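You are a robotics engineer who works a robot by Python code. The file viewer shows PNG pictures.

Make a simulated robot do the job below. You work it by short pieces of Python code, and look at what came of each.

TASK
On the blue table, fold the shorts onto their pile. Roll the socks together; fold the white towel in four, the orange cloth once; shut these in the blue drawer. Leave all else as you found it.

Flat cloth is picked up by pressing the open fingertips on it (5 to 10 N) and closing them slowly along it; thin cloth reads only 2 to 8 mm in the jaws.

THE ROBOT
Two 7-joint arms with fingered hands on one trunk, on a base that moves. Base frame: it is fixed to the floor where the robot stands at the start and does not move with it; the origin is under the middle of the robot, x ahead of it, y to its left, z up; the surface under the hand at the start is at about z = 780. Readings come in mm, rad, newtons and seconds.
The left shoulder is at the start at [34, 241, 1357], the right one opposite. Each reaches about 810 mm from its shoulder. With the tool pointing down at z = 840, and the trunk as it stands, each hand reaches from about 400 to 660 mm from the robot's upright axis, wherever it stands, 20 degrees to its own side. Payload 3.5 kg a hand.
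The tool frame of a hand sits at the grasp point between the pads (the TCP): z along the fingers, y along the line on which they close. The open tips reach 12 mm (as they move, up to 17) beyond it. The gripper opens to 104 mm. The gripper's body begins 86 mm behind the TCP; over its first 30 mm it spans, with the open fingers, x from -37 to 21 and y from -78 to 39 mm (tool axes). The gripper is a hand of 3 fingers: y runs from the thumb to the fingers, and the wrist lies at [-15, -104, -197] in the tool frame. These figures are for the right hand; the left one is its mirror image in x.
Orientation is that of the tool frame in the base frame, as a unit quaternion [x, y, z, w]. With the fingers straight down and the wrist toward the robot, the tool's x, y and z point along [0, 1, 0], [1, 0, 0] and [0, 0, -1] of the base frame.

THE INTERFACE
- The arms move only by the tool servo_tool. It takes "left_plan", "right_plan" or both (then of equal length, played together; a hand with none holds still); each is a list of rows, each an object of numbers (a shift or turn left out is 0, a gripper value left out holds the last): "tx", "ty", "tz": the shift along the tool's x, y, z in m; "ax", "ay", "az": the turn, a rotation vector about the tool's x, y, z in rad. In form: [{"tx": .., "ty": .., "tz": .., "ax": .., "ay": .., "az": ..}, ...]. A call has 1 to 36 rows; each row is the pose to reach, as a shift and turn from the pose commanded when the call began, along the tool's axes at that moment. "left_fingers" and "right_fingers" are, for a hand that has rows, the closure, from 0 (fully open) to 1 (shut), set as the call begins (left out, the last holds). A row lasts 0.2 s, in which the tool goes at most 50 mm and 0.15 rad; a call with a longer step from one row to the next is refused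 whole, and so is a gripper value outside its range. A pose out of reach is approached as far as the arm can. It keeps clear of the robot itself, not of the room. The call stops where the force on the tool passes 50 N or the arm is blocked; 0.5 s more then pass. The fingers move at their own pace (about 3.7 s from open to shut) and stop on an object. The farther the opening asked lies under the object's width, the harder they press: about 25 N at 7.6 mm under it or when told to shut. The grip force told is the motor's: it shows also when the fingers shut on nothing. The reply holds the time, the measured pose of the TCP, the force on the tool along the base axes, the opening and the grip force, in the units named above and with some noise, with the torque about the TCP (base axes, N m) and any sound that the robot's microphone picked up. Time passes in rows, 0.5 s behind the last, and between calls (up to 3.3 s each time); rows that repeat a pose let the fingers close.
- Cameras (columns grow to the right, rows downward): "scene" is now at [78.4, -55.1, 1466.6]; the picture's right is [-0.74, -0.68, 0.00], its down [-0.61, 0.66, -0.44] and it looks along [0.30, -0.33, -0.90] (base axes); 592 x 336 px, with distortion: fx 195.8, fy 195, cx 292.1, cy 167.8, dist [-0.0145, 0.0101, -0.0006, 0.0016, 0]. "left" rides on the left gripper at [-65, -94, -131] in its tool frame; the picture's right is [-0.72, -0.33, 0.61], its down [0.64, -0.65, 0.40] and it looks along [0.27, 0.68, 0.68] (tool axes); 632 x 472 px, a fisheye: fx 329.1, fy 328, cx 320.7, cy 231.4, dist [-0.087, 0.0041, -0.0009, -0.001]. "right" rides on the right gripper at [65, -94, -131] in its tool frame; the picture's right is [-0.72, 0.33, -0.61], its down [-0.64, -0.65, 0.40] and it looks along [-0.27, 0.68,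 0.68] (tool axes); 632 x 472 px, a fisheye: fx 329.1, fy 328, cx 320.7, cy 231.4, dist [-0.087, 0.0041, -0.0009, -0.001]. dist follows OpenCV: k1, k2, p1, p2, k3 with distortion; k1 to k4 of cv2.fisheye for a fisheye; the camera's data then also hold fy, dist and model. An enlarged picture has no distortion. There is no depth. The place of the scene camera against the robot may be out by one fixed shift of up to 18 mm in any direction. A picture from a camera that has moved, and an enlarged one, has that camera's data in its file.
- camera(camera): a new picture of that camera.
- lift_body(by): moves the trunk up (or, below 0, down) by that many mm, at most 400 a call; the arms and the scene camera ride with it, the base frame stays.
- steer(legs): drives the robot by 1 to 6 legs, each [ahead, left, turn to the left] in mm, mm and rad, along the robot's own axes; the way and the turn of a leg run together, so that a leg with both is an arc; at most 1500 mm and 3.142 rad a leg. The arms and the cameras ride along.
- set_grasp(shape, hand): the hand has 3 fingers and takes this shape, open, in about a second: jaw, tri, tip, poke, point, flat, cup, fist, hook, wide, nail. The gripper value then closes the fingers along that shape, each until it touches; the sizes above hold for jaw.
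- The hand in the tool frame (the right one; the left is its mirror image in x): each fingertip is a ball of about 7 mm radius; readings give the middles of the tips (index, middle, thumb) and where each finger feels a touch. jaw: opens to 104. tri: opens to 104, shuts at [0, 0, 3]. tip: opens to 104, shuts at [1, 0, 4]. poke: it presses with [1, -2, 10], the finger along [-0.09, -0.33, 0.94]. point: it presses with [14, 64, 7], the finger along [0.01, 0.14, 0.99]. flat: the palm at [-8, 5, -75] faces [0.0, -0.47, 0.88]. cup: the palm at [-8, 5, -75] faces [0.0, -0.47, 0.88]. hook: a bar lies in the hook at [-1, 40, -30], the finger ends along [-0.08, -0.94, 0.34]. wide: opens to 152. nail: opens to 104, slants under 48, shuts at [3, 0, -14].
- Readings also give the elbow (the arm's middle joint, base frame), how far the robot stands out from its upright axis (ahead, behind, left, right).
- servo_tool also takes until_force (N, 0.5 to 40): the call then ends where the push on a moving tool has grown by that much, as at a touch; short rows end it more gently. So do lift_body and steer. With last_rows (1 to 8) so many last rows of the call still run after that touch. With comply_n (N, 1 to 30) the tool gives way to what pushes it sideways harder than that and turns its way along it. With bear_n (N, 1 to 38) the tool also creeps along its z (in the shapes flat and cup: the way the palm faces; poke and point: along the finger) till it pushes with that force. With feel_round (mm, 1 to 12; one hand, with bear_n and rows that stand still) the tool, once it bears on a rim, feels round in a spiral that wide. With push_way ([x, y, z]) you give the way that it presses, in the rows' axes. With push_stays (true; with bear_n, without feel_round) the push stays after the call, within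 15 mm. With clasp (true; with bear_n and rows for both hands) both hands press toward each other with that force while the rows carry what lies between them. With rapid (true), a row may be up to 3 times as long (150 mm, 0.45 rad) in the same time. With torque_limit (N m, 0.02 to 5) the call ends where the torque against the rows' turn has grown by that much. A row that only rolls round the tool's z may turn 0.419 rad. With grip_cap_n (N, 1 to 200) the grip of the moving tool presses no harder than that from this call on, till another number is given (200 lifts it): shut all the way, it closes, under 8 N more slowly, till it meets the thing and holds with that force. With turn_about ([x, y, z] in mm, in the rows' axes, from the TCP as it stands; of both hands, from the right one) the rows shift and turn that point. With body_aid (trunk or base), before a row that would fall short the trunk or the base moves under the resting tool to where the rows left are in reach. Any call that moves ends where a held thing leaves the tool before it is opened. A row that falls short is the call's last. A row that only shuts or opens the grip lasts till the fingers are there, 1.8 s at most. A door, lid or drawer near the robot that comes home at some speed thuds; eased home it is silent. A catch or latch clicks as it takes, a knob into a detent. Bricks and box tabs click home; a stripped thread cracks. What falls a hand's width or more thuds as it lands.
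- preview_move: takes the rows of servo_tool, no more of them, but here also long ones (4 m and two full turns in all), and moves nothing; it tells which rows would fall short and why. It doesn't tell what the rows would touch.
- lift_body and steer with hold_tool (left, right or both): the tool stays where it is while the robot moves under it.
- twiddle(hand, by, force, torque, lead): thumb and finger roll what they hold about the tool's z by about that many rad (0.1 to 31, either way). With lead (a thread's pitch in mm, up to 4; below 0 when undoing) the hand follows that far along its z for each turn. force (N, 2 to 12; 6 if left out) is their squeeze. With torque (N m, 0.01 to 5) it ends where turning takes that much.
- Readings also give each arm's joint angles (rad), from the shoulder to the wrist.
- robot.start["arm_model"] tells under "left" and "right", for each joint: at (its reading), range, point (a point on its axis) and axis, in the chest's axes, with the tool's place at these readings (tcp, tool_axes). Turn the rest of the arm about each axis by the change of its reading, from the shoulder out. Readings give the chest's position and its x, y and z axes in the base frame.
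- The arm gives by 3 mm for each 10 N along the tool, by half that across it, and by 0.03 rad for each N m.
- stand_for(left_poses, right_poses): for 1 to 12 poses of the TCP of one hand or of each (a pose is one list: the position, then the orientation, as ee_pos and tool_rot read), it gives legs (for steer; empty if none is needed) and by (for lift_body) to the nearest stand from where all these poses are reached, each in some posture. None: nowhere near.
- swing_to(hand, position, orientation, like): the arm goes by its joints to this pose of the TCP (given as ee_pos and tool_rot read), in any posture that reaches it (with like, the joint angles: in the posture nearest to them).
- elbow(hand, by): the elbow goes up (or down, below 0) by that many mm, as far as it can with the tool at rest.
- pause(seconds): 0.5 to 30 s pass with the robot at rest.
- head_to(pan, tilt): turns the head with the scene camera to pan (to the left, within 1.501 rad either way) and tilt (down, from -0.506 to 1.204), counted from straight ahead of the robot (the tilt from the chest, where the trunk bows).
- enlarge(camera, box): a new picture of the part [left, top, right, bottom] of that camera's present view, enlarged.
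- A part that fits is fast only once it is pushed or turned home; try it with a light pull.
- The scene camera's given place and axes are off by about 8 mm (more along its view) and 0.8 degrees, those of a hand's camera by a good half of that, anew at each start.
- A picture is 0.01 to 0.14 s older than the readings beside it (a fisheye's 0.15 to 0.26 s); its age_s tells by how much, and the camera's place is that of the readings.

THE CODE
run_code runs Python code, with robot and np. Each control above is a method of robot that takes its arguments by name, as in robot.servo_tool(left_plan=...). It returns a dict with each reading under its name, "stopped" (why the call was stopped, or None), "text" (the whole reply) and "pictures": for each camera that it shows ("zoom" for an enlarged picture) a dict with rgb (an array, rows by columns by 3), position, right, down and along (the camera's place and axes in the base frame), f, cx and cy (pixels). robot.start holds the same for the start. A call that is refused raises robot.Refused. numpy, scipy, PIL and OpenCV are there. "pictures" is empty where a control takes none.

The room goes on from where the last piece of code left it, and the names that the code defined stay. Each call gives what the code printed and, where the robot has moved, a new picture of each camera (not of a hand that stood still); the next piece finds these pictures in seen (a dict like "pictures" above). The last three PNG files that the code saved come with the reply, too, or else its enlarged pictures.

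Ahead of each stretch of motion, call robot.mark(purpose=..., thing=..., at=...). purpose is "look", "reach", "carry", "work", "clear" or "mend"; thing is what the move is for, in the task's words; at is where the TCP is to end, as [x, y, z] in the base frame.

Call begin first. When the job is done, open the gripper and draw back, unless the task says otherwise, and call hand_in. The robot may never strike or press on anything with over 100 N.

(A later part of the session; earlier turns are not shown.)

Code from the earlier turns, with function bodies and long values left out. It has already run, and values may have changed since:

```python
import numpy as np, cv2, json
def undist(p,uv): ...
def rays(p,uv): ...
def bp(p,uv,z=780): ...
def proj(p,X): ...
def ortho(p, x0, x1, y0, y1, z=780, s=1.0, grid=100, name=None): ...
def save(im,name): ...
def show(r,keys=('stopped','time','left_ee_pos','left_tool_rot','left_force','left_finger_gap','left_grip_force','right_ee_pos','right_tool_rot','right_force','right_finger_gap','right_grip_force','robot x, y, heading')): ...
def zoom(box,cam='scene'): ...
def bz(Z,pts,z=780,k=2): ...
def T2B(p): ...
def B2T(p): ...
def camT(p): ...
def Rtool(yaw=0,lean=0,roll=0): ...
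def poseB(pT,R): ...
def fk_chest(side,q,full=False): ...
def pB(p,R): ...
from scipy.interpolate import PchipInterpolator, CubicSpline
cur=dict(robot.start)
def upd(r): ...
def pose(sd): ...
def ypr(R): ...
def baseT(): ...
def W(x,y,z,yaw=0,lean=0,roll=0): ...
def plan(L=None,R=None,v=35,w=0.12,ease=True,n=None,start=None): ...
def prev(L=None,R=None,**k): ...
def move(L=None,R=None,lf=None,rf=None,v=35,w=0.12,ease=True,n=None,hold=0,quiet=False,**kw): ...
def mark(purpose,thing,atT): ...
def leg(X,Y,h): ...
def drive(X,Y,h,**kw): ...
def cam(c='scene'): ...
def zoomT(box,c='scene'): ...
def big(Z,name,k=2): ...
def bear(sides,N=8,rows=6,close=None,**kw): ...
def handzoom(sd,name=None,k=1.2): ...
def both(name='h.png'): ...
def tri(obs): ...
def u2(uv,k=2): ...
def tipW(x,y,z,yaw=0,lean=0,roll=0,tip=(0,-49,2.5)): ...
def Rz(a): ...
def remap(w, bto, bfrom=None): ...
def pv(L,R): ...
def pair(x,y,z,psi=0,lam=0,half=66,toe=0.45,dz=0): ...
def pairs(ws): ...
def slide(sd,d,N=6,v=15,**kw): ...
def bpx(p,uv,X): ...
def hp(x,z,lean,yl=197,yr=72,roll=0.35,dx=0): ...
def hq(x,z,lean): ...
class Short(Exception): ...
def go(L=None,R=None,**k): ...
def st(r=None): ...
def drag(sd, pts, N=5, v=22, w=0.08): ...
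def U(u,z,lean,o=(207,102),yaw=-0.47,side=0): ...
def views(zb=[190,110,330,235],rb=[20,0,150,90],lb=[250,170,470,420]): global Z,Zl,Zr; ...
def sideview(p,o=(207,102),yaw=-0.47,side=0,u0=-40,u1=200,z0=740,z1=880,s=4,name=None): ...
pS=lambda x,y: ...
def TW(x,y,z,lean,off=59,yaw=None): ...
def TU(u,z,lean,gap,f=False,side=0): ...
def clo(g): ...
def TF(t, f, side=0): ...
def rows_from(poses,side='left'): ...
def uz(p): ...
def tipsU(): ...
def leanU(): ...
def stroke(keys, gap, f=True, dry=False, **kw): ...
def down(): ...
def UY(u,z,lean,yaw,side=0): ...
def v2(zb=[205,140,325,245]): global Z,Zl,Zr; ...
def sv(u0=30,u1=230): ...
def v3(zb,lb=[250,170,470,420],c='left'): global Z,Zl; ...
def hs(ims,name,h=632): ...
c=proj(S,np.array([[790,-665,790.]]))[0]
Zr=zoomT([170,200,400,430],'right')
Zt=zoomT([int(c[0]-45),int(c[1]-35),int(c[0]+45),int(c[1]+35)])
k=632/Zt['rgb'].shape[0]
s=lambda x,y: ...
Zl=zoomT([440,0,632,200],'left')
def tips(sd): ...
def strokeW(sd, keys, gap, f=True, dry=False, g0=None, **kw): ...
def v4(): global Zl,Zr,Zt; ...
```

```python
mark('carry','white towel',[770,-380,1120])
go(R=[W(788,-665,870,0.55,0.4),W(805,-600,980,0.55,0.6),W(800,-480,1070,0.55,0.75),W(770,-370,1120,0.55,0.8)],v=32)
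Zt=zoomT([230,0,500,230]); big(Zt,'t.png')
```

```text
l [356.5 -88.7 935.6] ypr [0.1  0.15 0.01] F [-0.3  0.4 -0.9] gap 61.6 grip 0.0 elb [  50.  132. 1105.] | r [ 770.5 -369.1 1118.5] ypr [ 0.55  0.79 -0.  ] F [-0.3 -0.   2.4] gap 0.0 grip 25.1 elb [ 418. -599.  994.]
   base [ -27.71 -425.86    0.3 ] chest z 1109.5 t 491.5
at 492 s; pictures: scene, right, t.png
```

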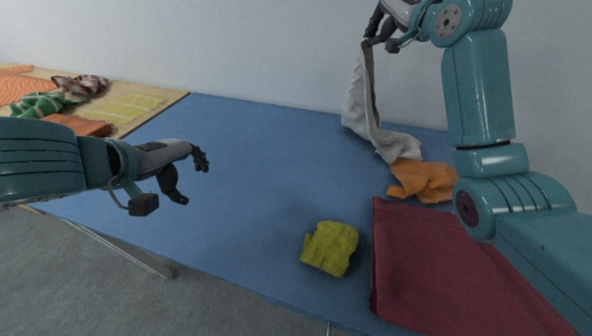

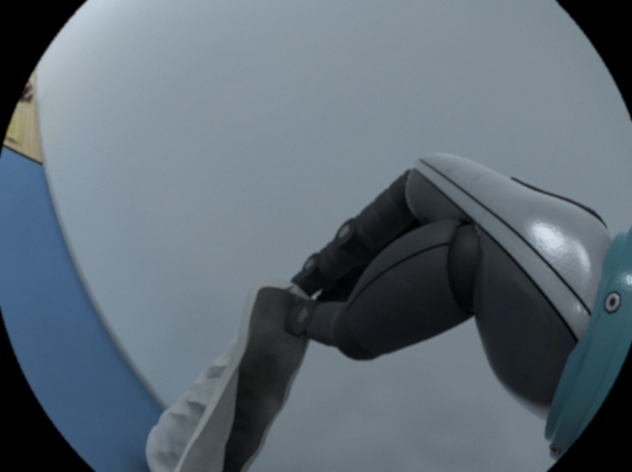

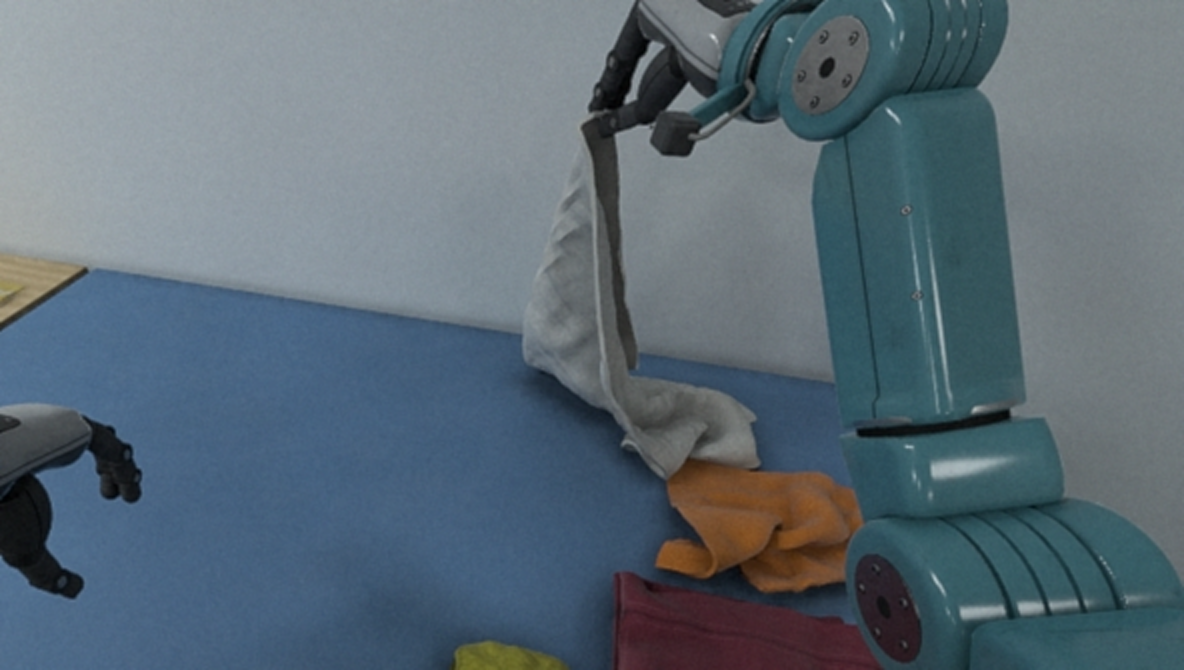

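```python
Zt=zoomT([330,95,440,175]); big(Zt,'t.png')
Sl=cam('left'); pl=proj(Sl,np.array([[770,-400,900.],[770,-370,1118],[750,-550,790]])); print(pl)
Zl=zoomT([300,0,560,130],'left'); save(Zl['rgb'],'l.png')
```

```text
[[434.20564145  -4.19081376]
 [336.78363151 -81.81404189]
 [517.88923259  13.43014931]]
at 493 s; pictures: t.png, l.png
```

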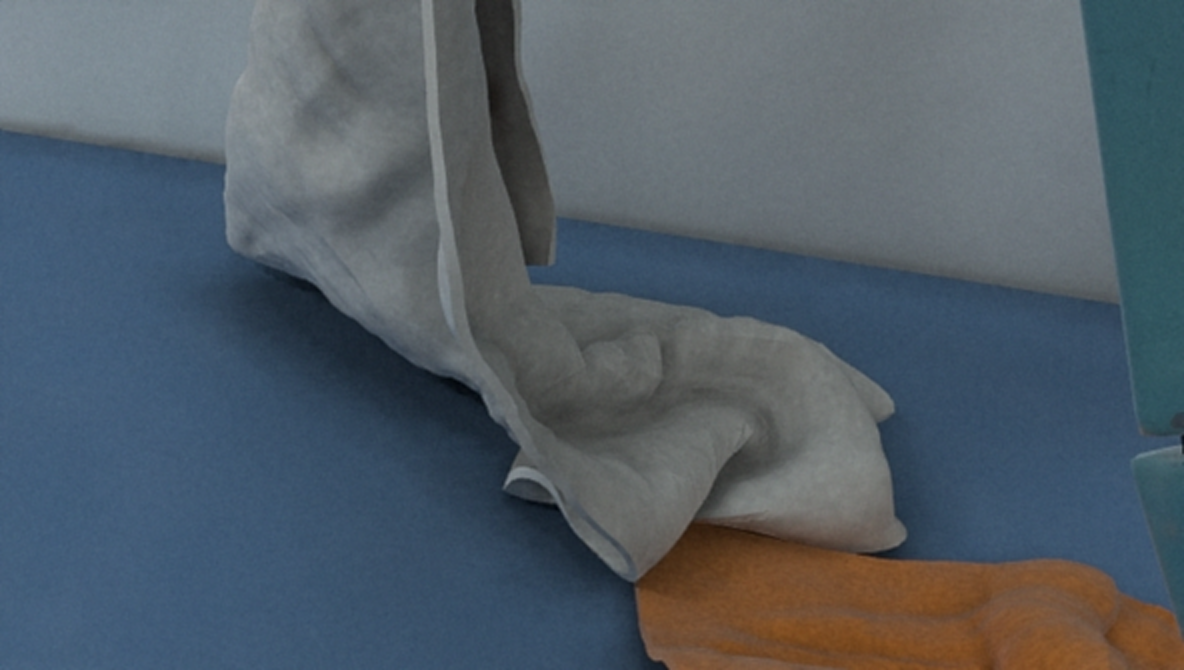

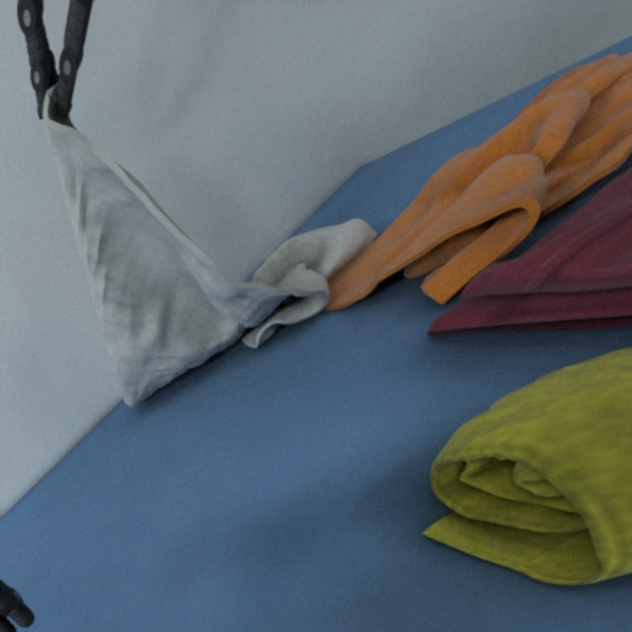

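```python
mark('carry','white towel',[480,-130,1340])
go(R=[W(735,-340,1230,0.45,1.0),W(610,-340,1345,0.2,1.2)],v=32)
drive(-150,-20,0)
Zt=zoomT([200,0,480,260]); big(Zt,'t.png')
```

```text
l [356.4 -88.8 935.5] ypr [0.1  0.15 0.01] F [ 0.1  0.  -0.7] gap 61.6 grip 0.1 elb [  51.  132. 1105.] | r [ 609.2 -340.6 1344.7] ypr [0.18 1.2  0.02] F [0.6 0.5 2.6] gap 0.0 grip 24.9 elb [ 437. -579. 1109.]
   base [ -27.71 -425.86    0.3 ] chest z 1109.3 t 495.9
l [311.1 191.5 935.6] ypr [-0.19  0.15  0.01] F [-0.3  0.6 -0.4] gap 61.6 grip 0.1 elb [  82.  491. 1105.] | r [ 480.6 -122.5 1344.8] ypr [-0.09  1.2  -0.01] F [0.4 0.3 2.6] gap 0.0 grip 25.5 elb [ 247. -302. 1108.]
   base [-150.19  -18.72    0.01] chest z 1109.3 t 499.0
at 499 s; pictures: scene, right, left, t.png
```

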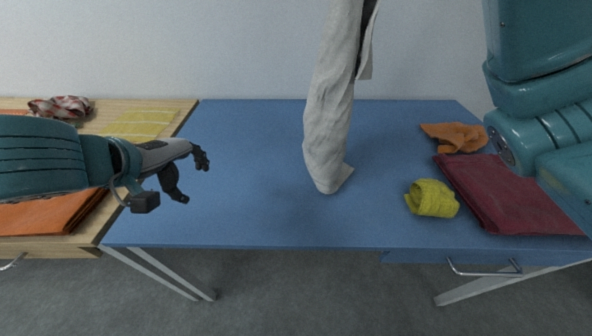

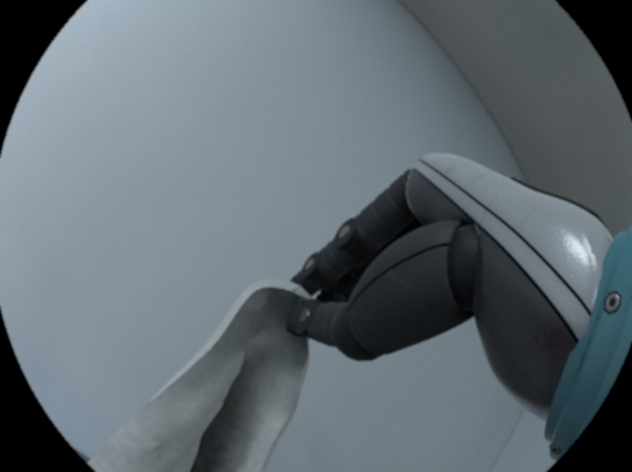

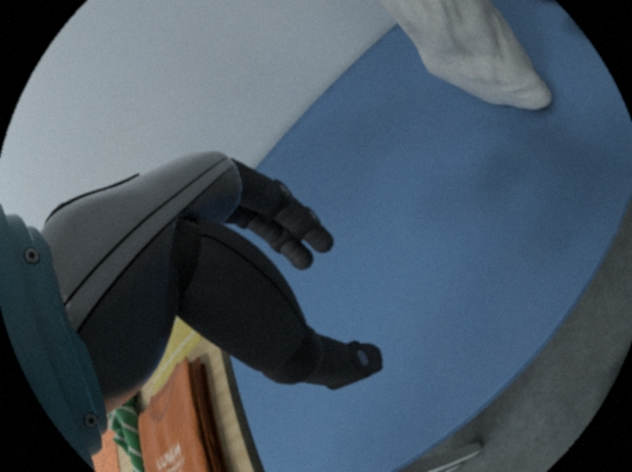

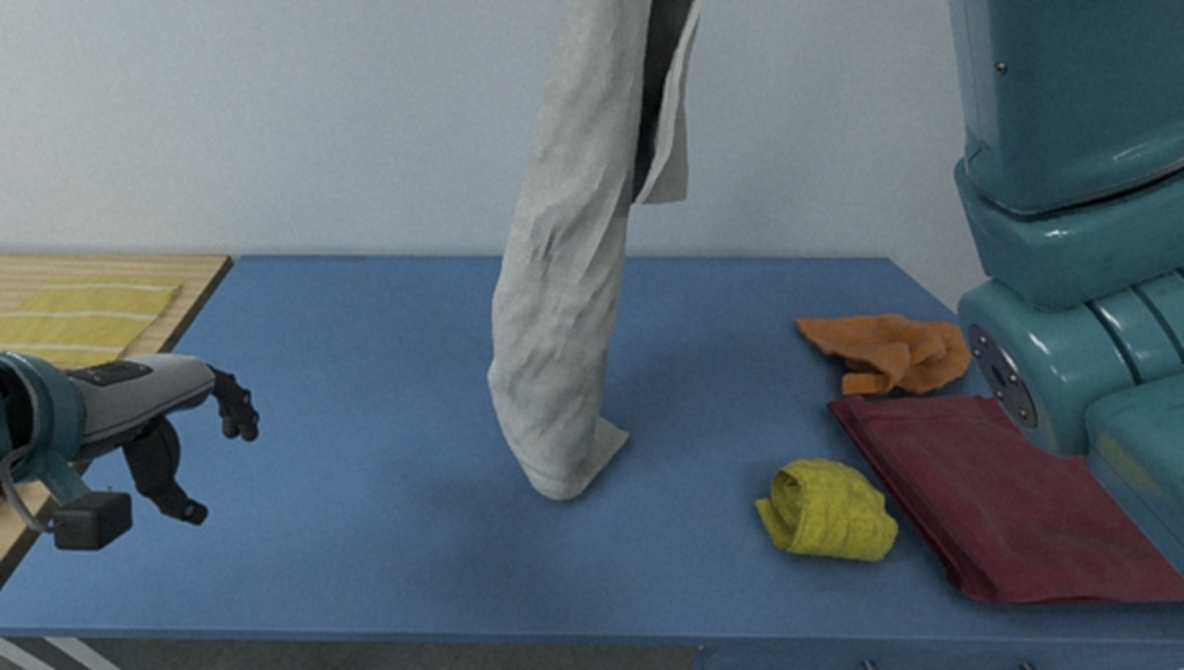

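```python
st()
Zt=zoomT([285,110,385,205]); Zl=zoomT([370,0,580,130],'left')
hs([Zt,Zl],'b1.png')
Sr=cam('right'); print(proj(Sr,np.array([[490,-130,800.],[490,-130,1050]])))
Zr=zoomT([20,280,330,472],'right'); save(Zr['rgb'],'r.png')
print(Zt['position'],Zl['position'],Zr['position'])
```

```text
l [311.1 191.5 935.6] ypr [-0.19  0.15  0.01] F [-0.3  0.6 -0.4] gap 61.6 grip 0.1 elb [  82.  491. 1105.] | r [ 480.6 -122.5 1344.8] ypr [-0.09  1.2  -0.01] F [0.4 0.3 2.6] gap 0.0 grip 25.5 elb [ 247. -302. 1108.]
   base [-150.19  -18.72    0.01] chest z 1109.3 t 499.0
[[-10000. -10000.]
 [-10000. -10000.]]
[  57.84254059  -16.68653643 1241.8       ] [ 188.57991938  148.75235798 1050.7       ] [ 332.29861685  -44.36653285 1303.6       ]
at 504 s; pictures: b1.png, r.png
```

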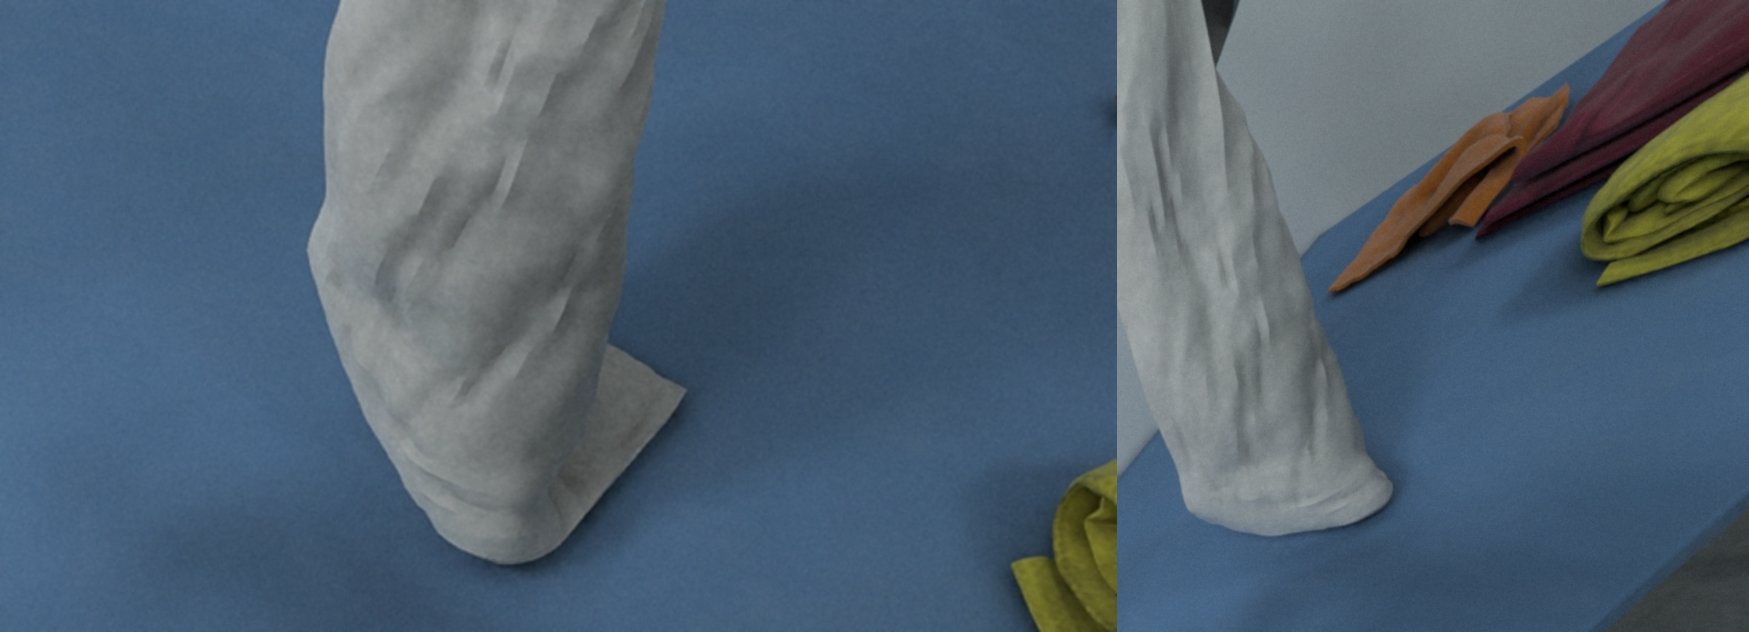

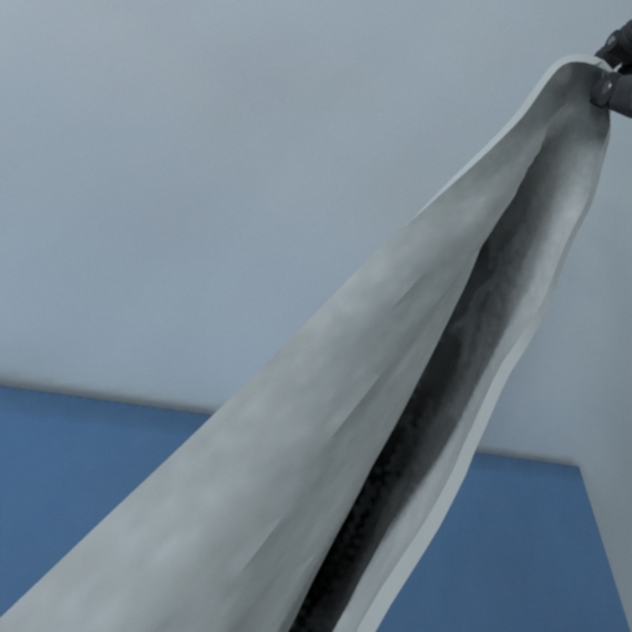

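```python
k=632/Zt['rgb'].shape[0]; kl=632/Zl['rgb'].shape[0]; print(Zt['rgb'].shape,Zl['rgb'].shape)
s=lambda x,y: u2((x,y),k); l=lambda x,y: u2((x-1117,y),kl)
print('kink',tri([(Zt,s(308,250)),(Zl,l(1187,508))]))
print('bottom',tri([(Zt,s(510,562)),(Zl,l(1392,492))]),bp(Zt,[s(510,562),s(686,390),s(608,345)],783).round())
print('bot2',tri([(Zt,s(400,470)),(Zl,l(1280,535))]))
Z2=zoomT([330,0,410,100]); big(Z2,'t.png')
Zl2=zoomT([400,30,500,110],'left'); save(Zl2['rgb'],'l.png')
S=cam(); print(bpx(S,[[371,78],[358,80]],520).round())
```

```text
(335, 592, 3) (632, 632, 3)
kink (array([497.9, -28.2, 870.3]), [2.1, 2.1])
bottom (array([ 377.5, -111.5,  803.9]), [2.1, 2.1]) [[ 395. -116.  783.]
 [ 500. -215.  783.]
 [ 532. -182.  783.]]
bot2 (array([444. , -70.2, 791.3]), [2.8, 2.8])
[[ 520. -194. 1064.]
 [ 520. -165. 1059.]]
at 506 s; pictures: t.png, l.png
```

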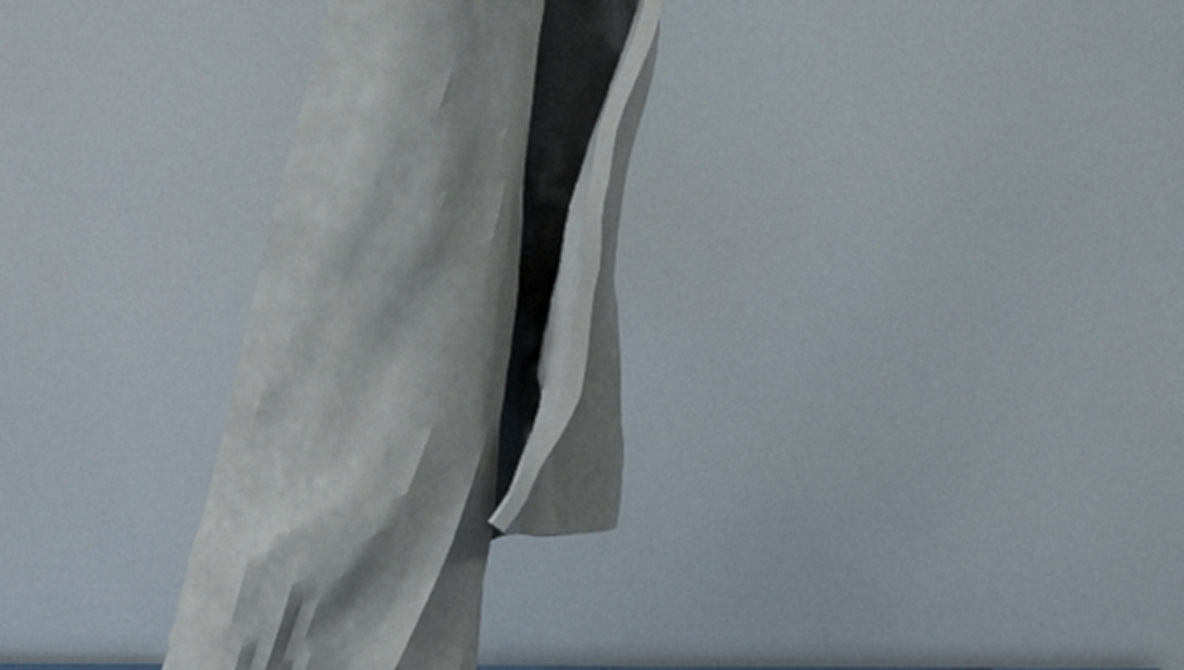

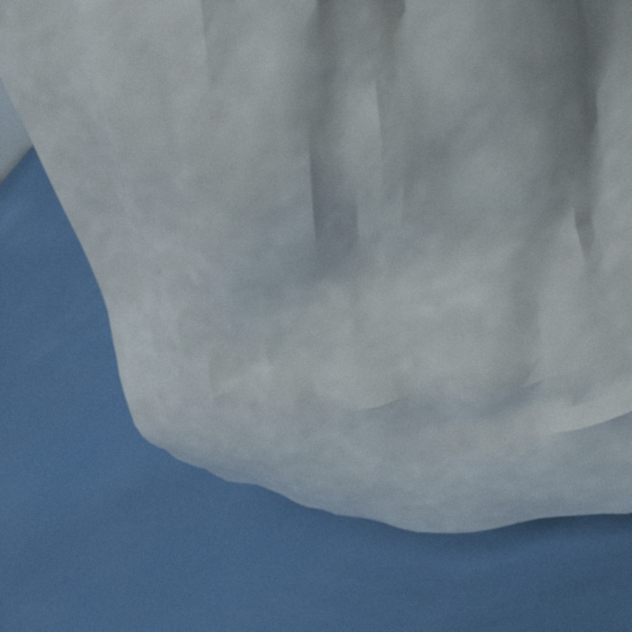

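```python
mark('reach','white towel',[450,140,930])
go(L=[W(385,175,938,-0.05,0.08,-0.6),W(450,150,935,0.15,0.0,-1.25)],R=[W(485,-120,1420,0.35,1.22),W(490,-115,1495,0.85,1.25)],v=25,w=0.11,hold=3)
Zt=zoomT([255,80,385,215]); Sl=cam('left')
hs([Zt,Sl],'b1.png')
```

```text
l [450.2 149.5 935.1] ypr [ 0.15 -0.   -1.25] F [ 3.9  1.7 -2.1] gap 61.6 grip 0.0 elb [  89.  477. 1033.] | r [ 489.9 -116.5 1495.5] ypr [0.85 1.25 0.  ] F [0.2 0.2 1.2] gap 0.0 grip 24.8 elb [ 225. -314. 1212.]
   base [-150.24  -18.31    0.01] chest z 1109.6 t 510.1
at 511 s; pictures: scene, right, left, b1.png
```

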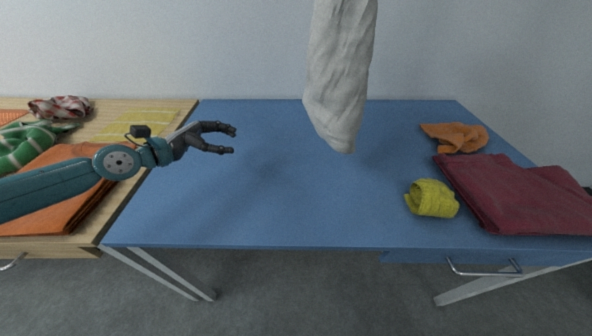

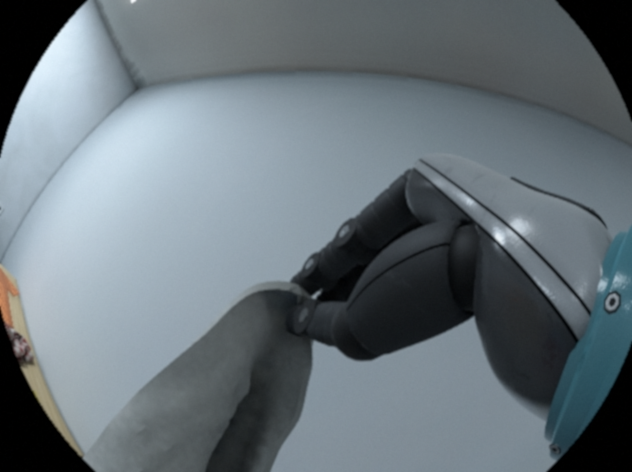

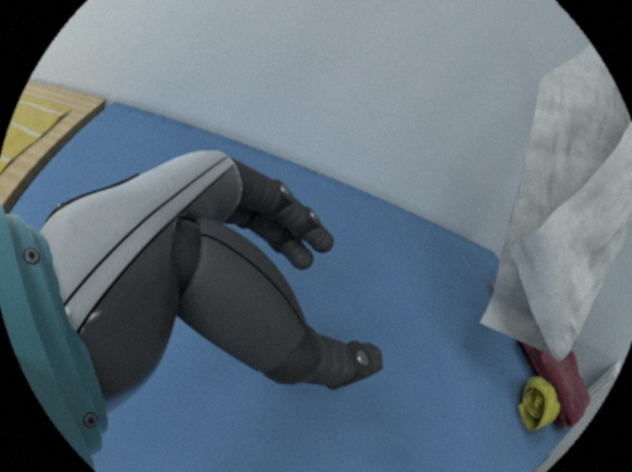

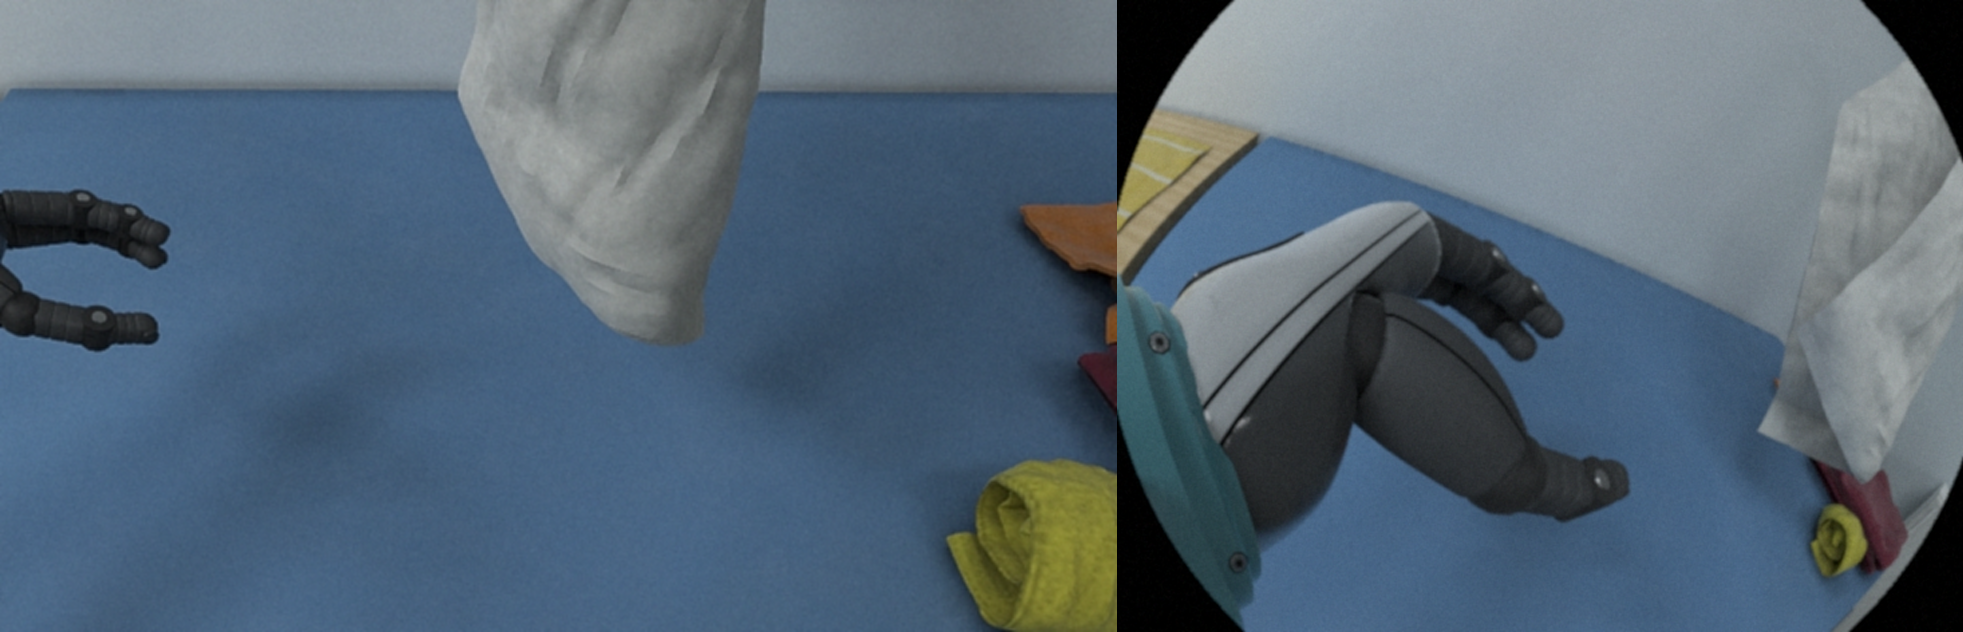

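```python
Zl=zoomT([450,180,632,370],'left'); Zt=zoomT([280,60,385,165])
hs([Zt,Zl],'b1.png'); print(Zl['position'])
```

```text
[ 342.3519649   238.47174283 1038.2       ]
at 514 s; pictures: b1.png
```

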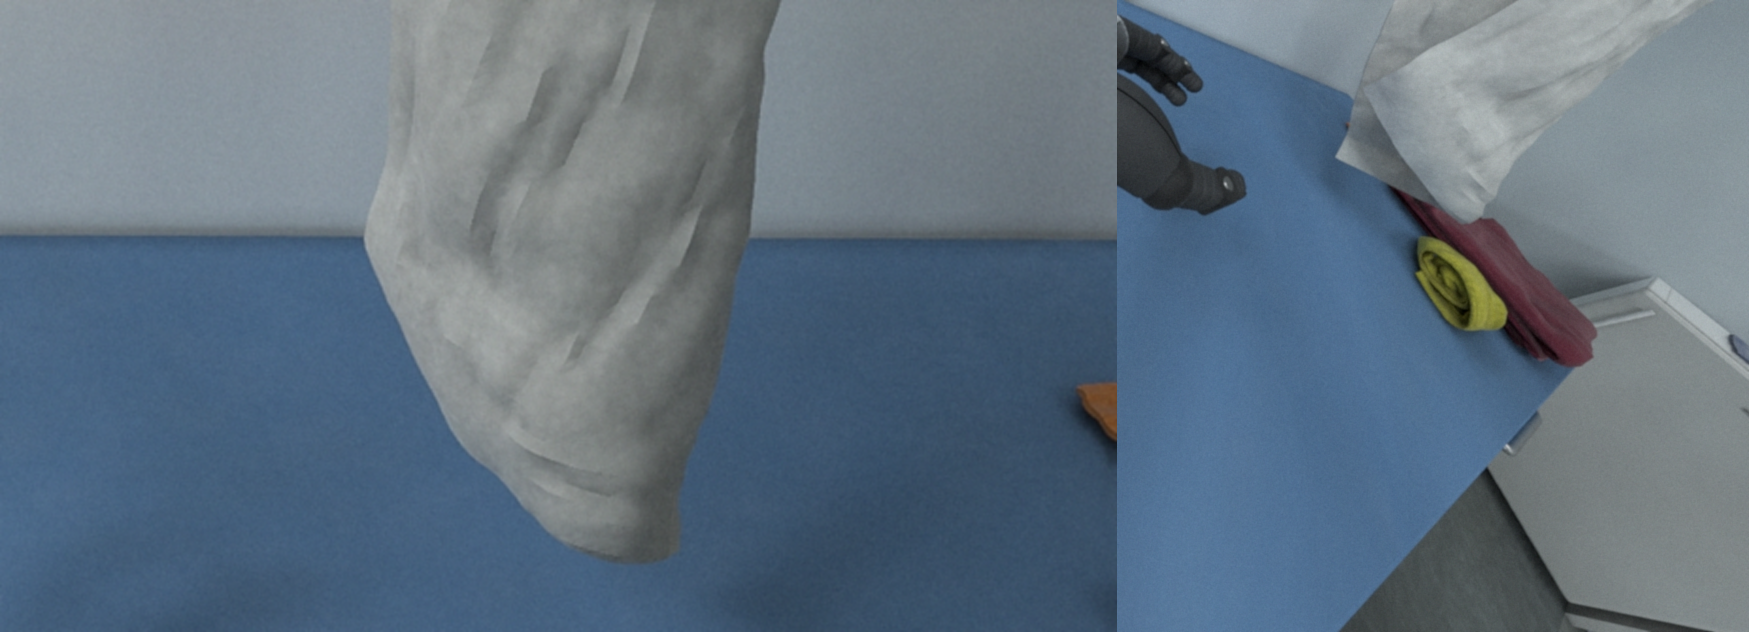

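```python
k=632/Zt['rgb'].shape[0]; s=lambda x,y: u2((x,y),k); l=lambda x,y: (x-1117,y)
print('C4',tri([(Zt,s(365,240)),(Zl,l(1365,87))]))
print('bottom',tri([(Zt,s(640,562)),(Zl,l(1472,222))]))
print('mid',tri([(Zt,s(465,450)),(Zl,l(1415,180))]))
print('hem up',tri([(Zt,s(388,120)),(Zl,l(1445,40))]))
print('crease',tri([(Zt,s(510,430)),(Zl,l(1437,155))]), tri([(Zt,s(570,360)),(Zl,l(1462,122))]))
Zl3=zoomT([485,205,565,300],'left'); Zt3=zoomT([290,78,330,125])
def enh(i,lo=60,hi=190): return np.clip((i['rgb'].astype(float)-lo)*255/(hi-lo),0,255).astype(np.uint8)
hs([enh(Zt3),enh(Zl3)],'b1.png')
```

```text
C4 (array([ 507.7,  -33.8, 1002. ]), [13.0, 13.0])
bottom (array([ 389.5, -135.6,  948.6]), [0.8, 0.8])
mid (array([427.9, -70.7, 961. ]), [8.0, 8.0])
hem up (array([ 490.6,  -40. , 1066. ]), [4.9, 4.9])
crease (array([434.1, -87.8, 978.5]), [2.1, 2.1]) (array([ 448. , -107.8, 1007.5]), [7.8, 7.8])
at 514 s; pictures: b1.png
```

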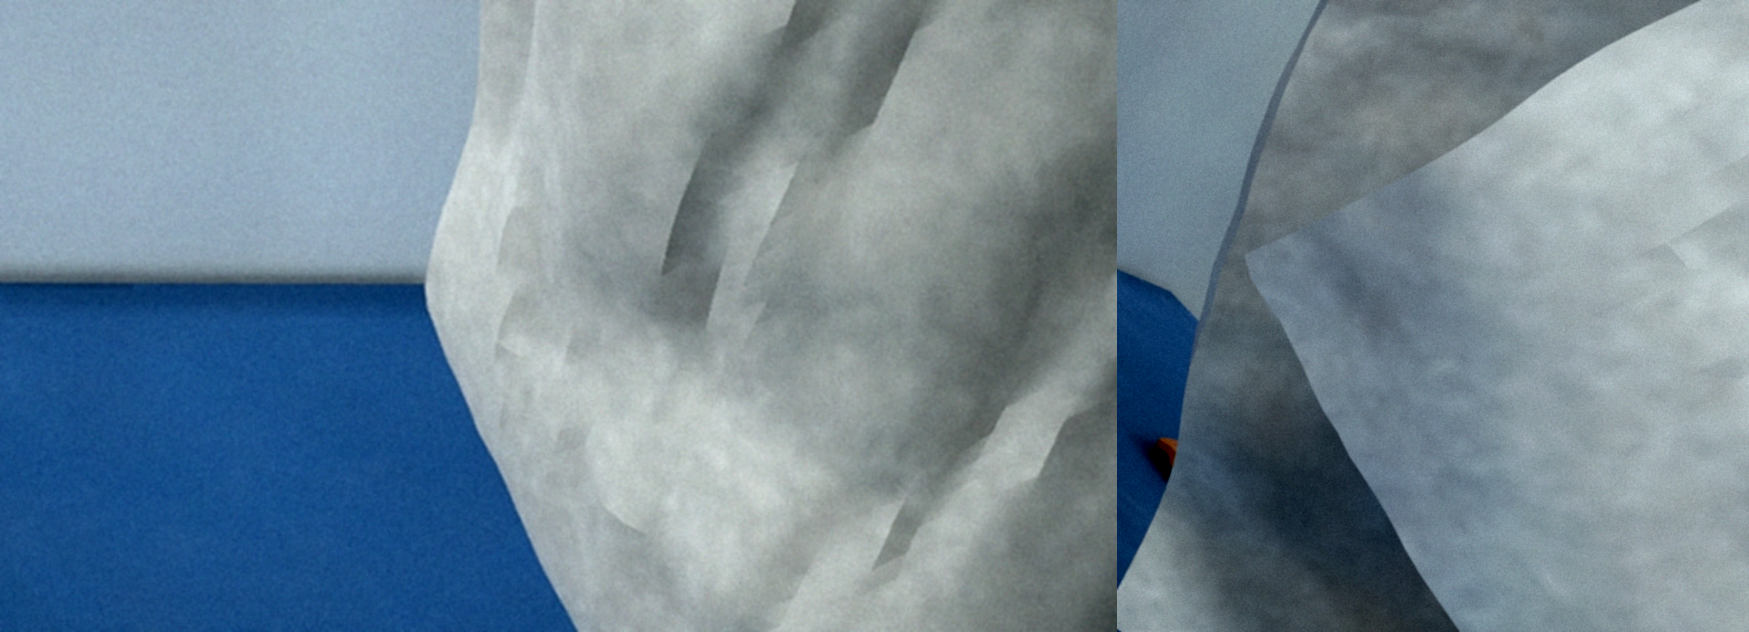

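```python
L=[W(470,135,985,-0.35,0.0,-1.45)]
for yw in (1.95,1.8,1.65):
    R=[W(440,-95,1490,yw,1.2)]
    try:
        go(L=L,R=R,v=25,w=0.09,hold=5); break
    except Short as e:
        print(yw,e)
        if 'would fall' not in str(e): break
Zt=zoomT([250,60,400,200]); Sl=cam('left'); Zl=zoomT([380,150,632,400],'left')
hs([Zt,Zl],'b1.png')
```

```text
1.95 right hand would fall short: row 6, 7, 8, 9, 10, 11, 12, 13, 14, 15 (row 6: the arm is stretched; short by 3.0 mm and 0.087 rad; no clear posture reaches the last pose from here; it does with the base 200.0 mm ahead and 0.0 to the left; with body_aid the robot looks for a place from which the rows are in reach)
1.8 right hand would fall short: row 6, 7, 8, 9, 10, 11, 12, 13 (row 6: the arm is stretched; short by 3.0 mm and 0.087 rad; no clear posture reaches the last pose from here; it does with the base 100.0 mm ahead and 0.0 to the left and the trunk moved by 300.0; with body_aid the robot looks for a place from which the rows are in reach)
1.65 right hand would fall short: row 6, 7, 8, 9, 10, 11 (row 6: the arm is stretched; short by 5.0 mm and 0.07 rad; no clear posture reaches the last pose from here; it does with the base 100.0 mm ahead and 0.0 to the left and the trunk moved by 150.0; it does with the tool turned by [0.314, -0.227, -0.349] rad about the base axes; with body_aid the robot looks for a place from which the rows are in reach)
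at 514 s; pictures: scene, b1.png
```

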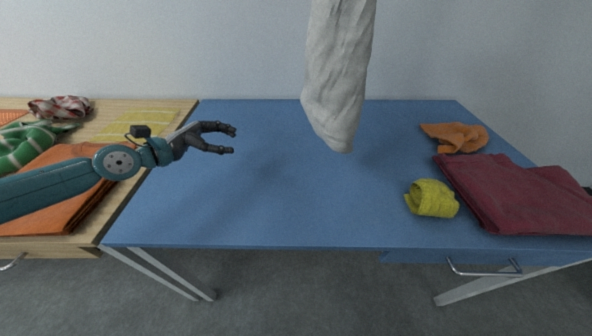

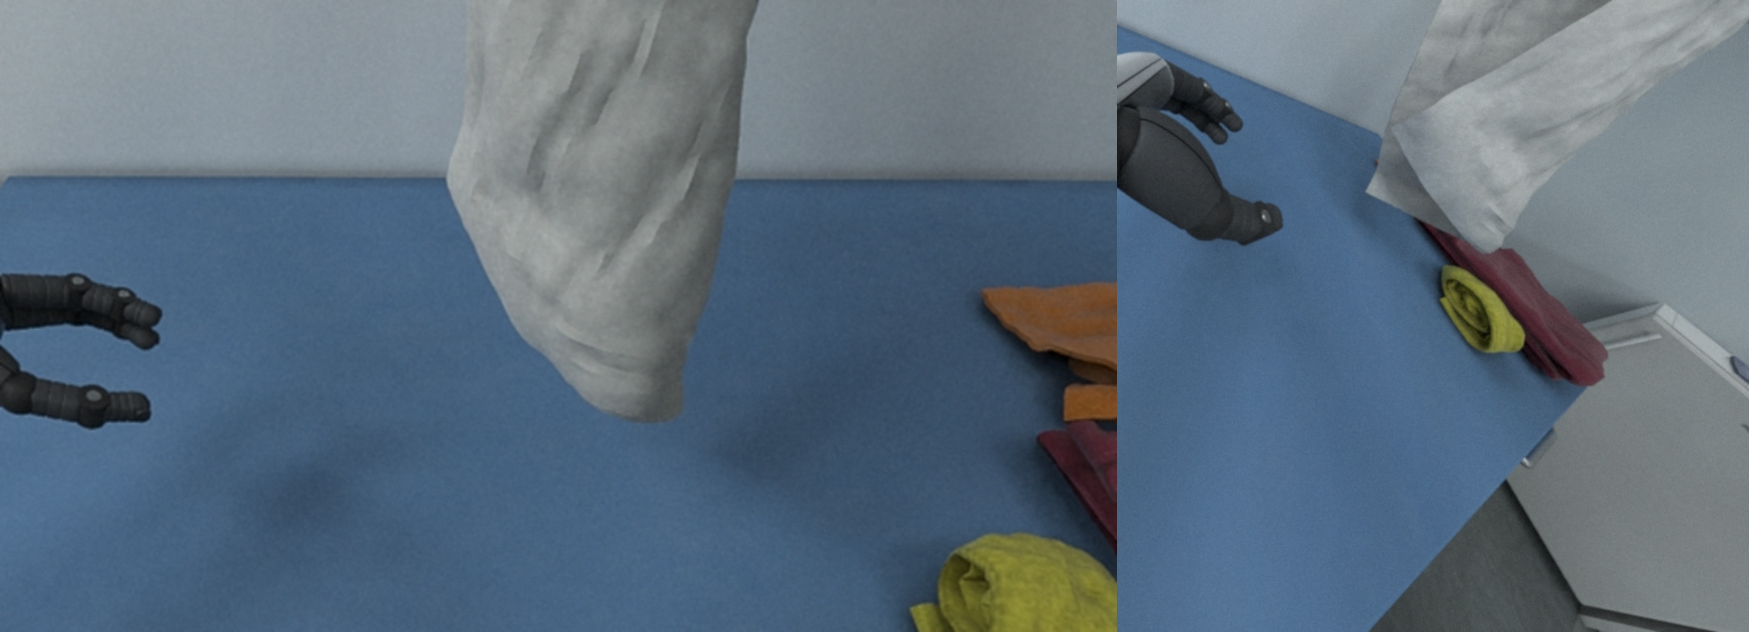

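```python
L=[W(400,130,935,-0.3,0.0,-1.4)]
for yw in (2.0,1.85,1.7):
    R=[W(365,-105,1430,yw,1.25)]
    try:
        go(L=L,R=R,v=22,w=0.09,hold=5); break
    except Short as e:
        print(yw,e)
        if 'would fall' not in str(e): break
Zt=zoomT([270,80,440,240]); Sl=cam('left'); Zl=zoomT([380,150,632,400],'left')
hs([Zt,Zl],'b1.png')
```

```text
2.0 right hand would fall short: row 11, 12, 13, 14, 15 (row 11: the arm is stretched; short by 4.0 mm and 0.052 rad; no clear posture reaches the last pose from here; it does with the base 100.0 mm ahead and 0.0 to the left; it does with the tool turned by [0.524, 0.035, 0.0] rad about the base axes; with body_aid the robot looks for a place from which the rows are in reach)
l [399.7 130.3 935.4] ypr [-0.3  0.  -1.4] F [ 3.9  0.6 -1.7] gap 61.6 grip 0.0 elb [ 93. 439. 956.] | r [ 364.7 -104.8 1429.9] ypr [1.85 1.25 0.  ] F [ 1.1 -0.3 -1. ] gap 0.0 grip 25.2 elb [ 229. -285. 1211.]
   base [-150.24  -18.31    0.01] chest z 1109.5 t 517.6
at 519 s; pictures: scene, right, left, b1.png
```

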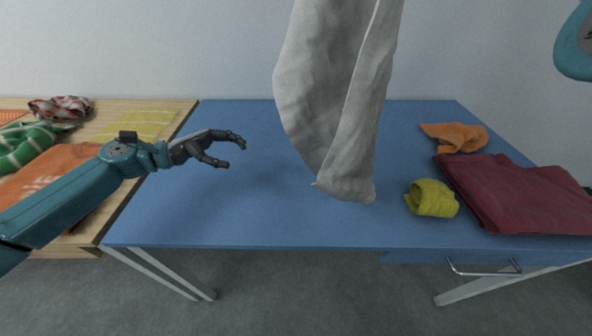

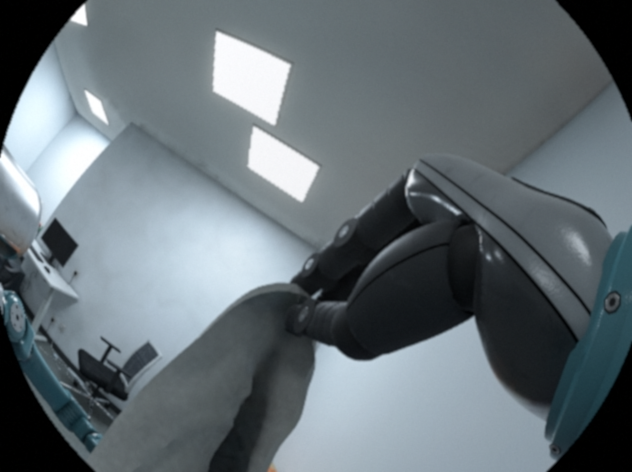

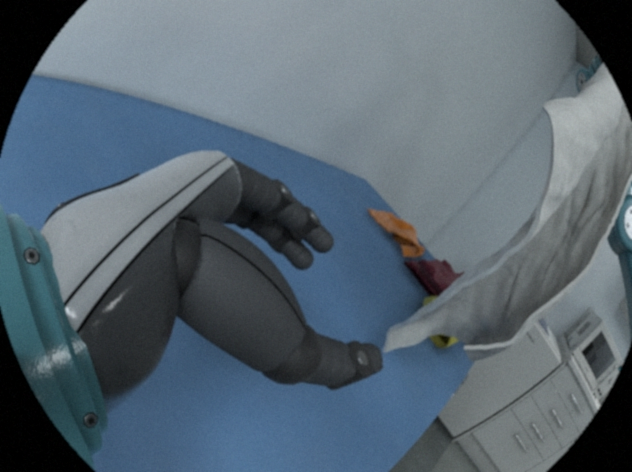

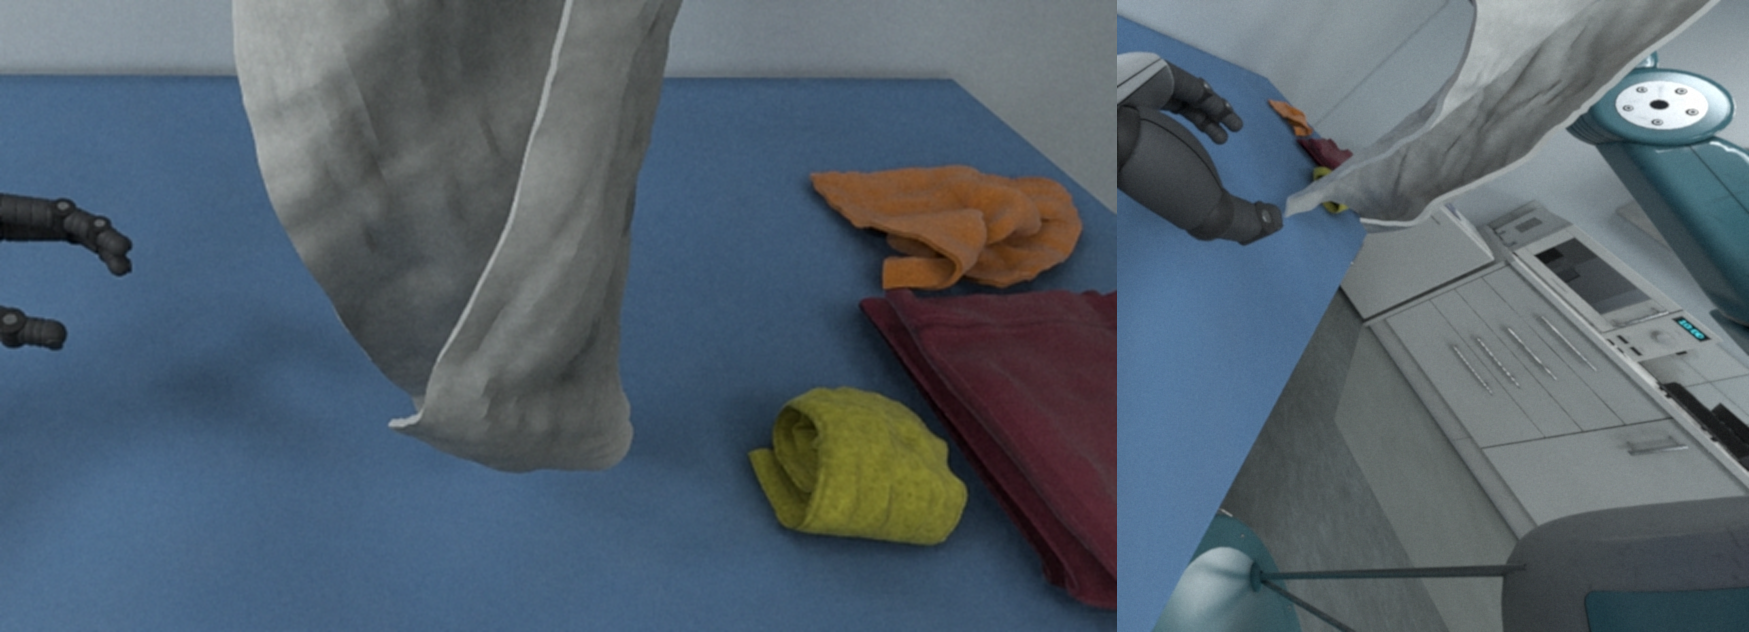

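```python
Zt=zoomT([280,125,390,225]); Zl=zoomT([420,270,570,400],'left')
hs([Zt,Zl],'b1.png')
```

```text
at 521 s; pictures: b1.png
```

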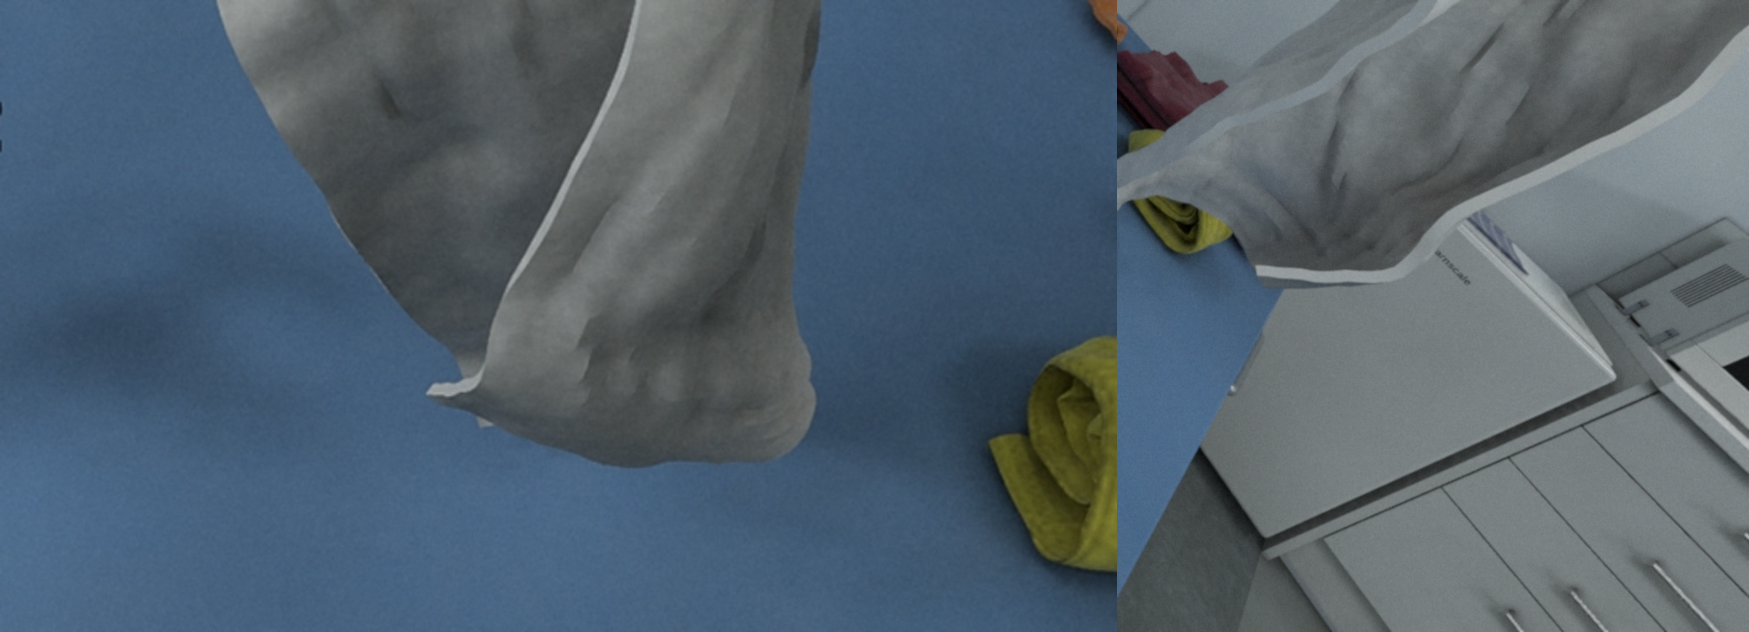

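```python
k=632/Zt['rgb'].shape[0]; s=lambda x,y: u2((x,y),k); l=lambda x,y: (x-1117,y)
def tricurve(pA,uvA,pB,polyB):
    P=np.array(polyB,float); t=np.linspace(0,len(P)-1,200); Q=np.stack([np.interp(t,np.arange(len(P)),P[:,i]) for i in(0,1)],1)
    best=min((tri([(pA,uvA),(pB,q)]) for q in Q),key=lambda r:r[1][0]); return best
print('C4',tri([(Zt,s(429,390)),(Zl,l(1257,270))]))
hem=[l(1257,270),l(1330,274),l(1395,274),l(1425,250),l(1450,215),l(1560,160),l(1685,100),l(1749,35)]
for q in [(478,380),(492,330),(512,280),(570,175),(615,85)]: print(q,tricurve(Zt,s(*q),Zl,hem))
for i in range(4):
    z=zoomT([305,170,335,200]); g=z['rgb'].astype(int); m=(abs(g[...,2]-g[...,0])<18); ys,xs=np.nonzero(m[:,100:]); print(xs.min()+100, ys[xs.argmin()], bp(z,[[xs.min()+100, ys[xs.argmin()]]],930).round())
```

```text
C4 (array([313.7, -60.8, 918.8]), [1.4, 1.4])
(478, 380) (array([284.6, -69.8, 962.1]), [0.1, 0.1])
(492, 330) (array([287.8, -72.1, 980.6]), [0.1, 0.1])
(512, 280) (array([289.5, -75.5, 999.6]), [0.0, 0.0])
(570, 175) (array([ 284.4,  -83.5, 1042.3]), [0.1, 0.1])
(615, 85) (array([ 280.9,  -88.2, 1071.9]), [0.3, 0.3])
152 0 [[354. -47. 930.]]
152 0 [[354. -47. 930.]]
152 0 [[354. -47. 930.]]
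152 0 [[354. -47. 930.]]
at 521 s; pictures: 694_zoom.png, 695_zoom.png, 696_zoom.png
```

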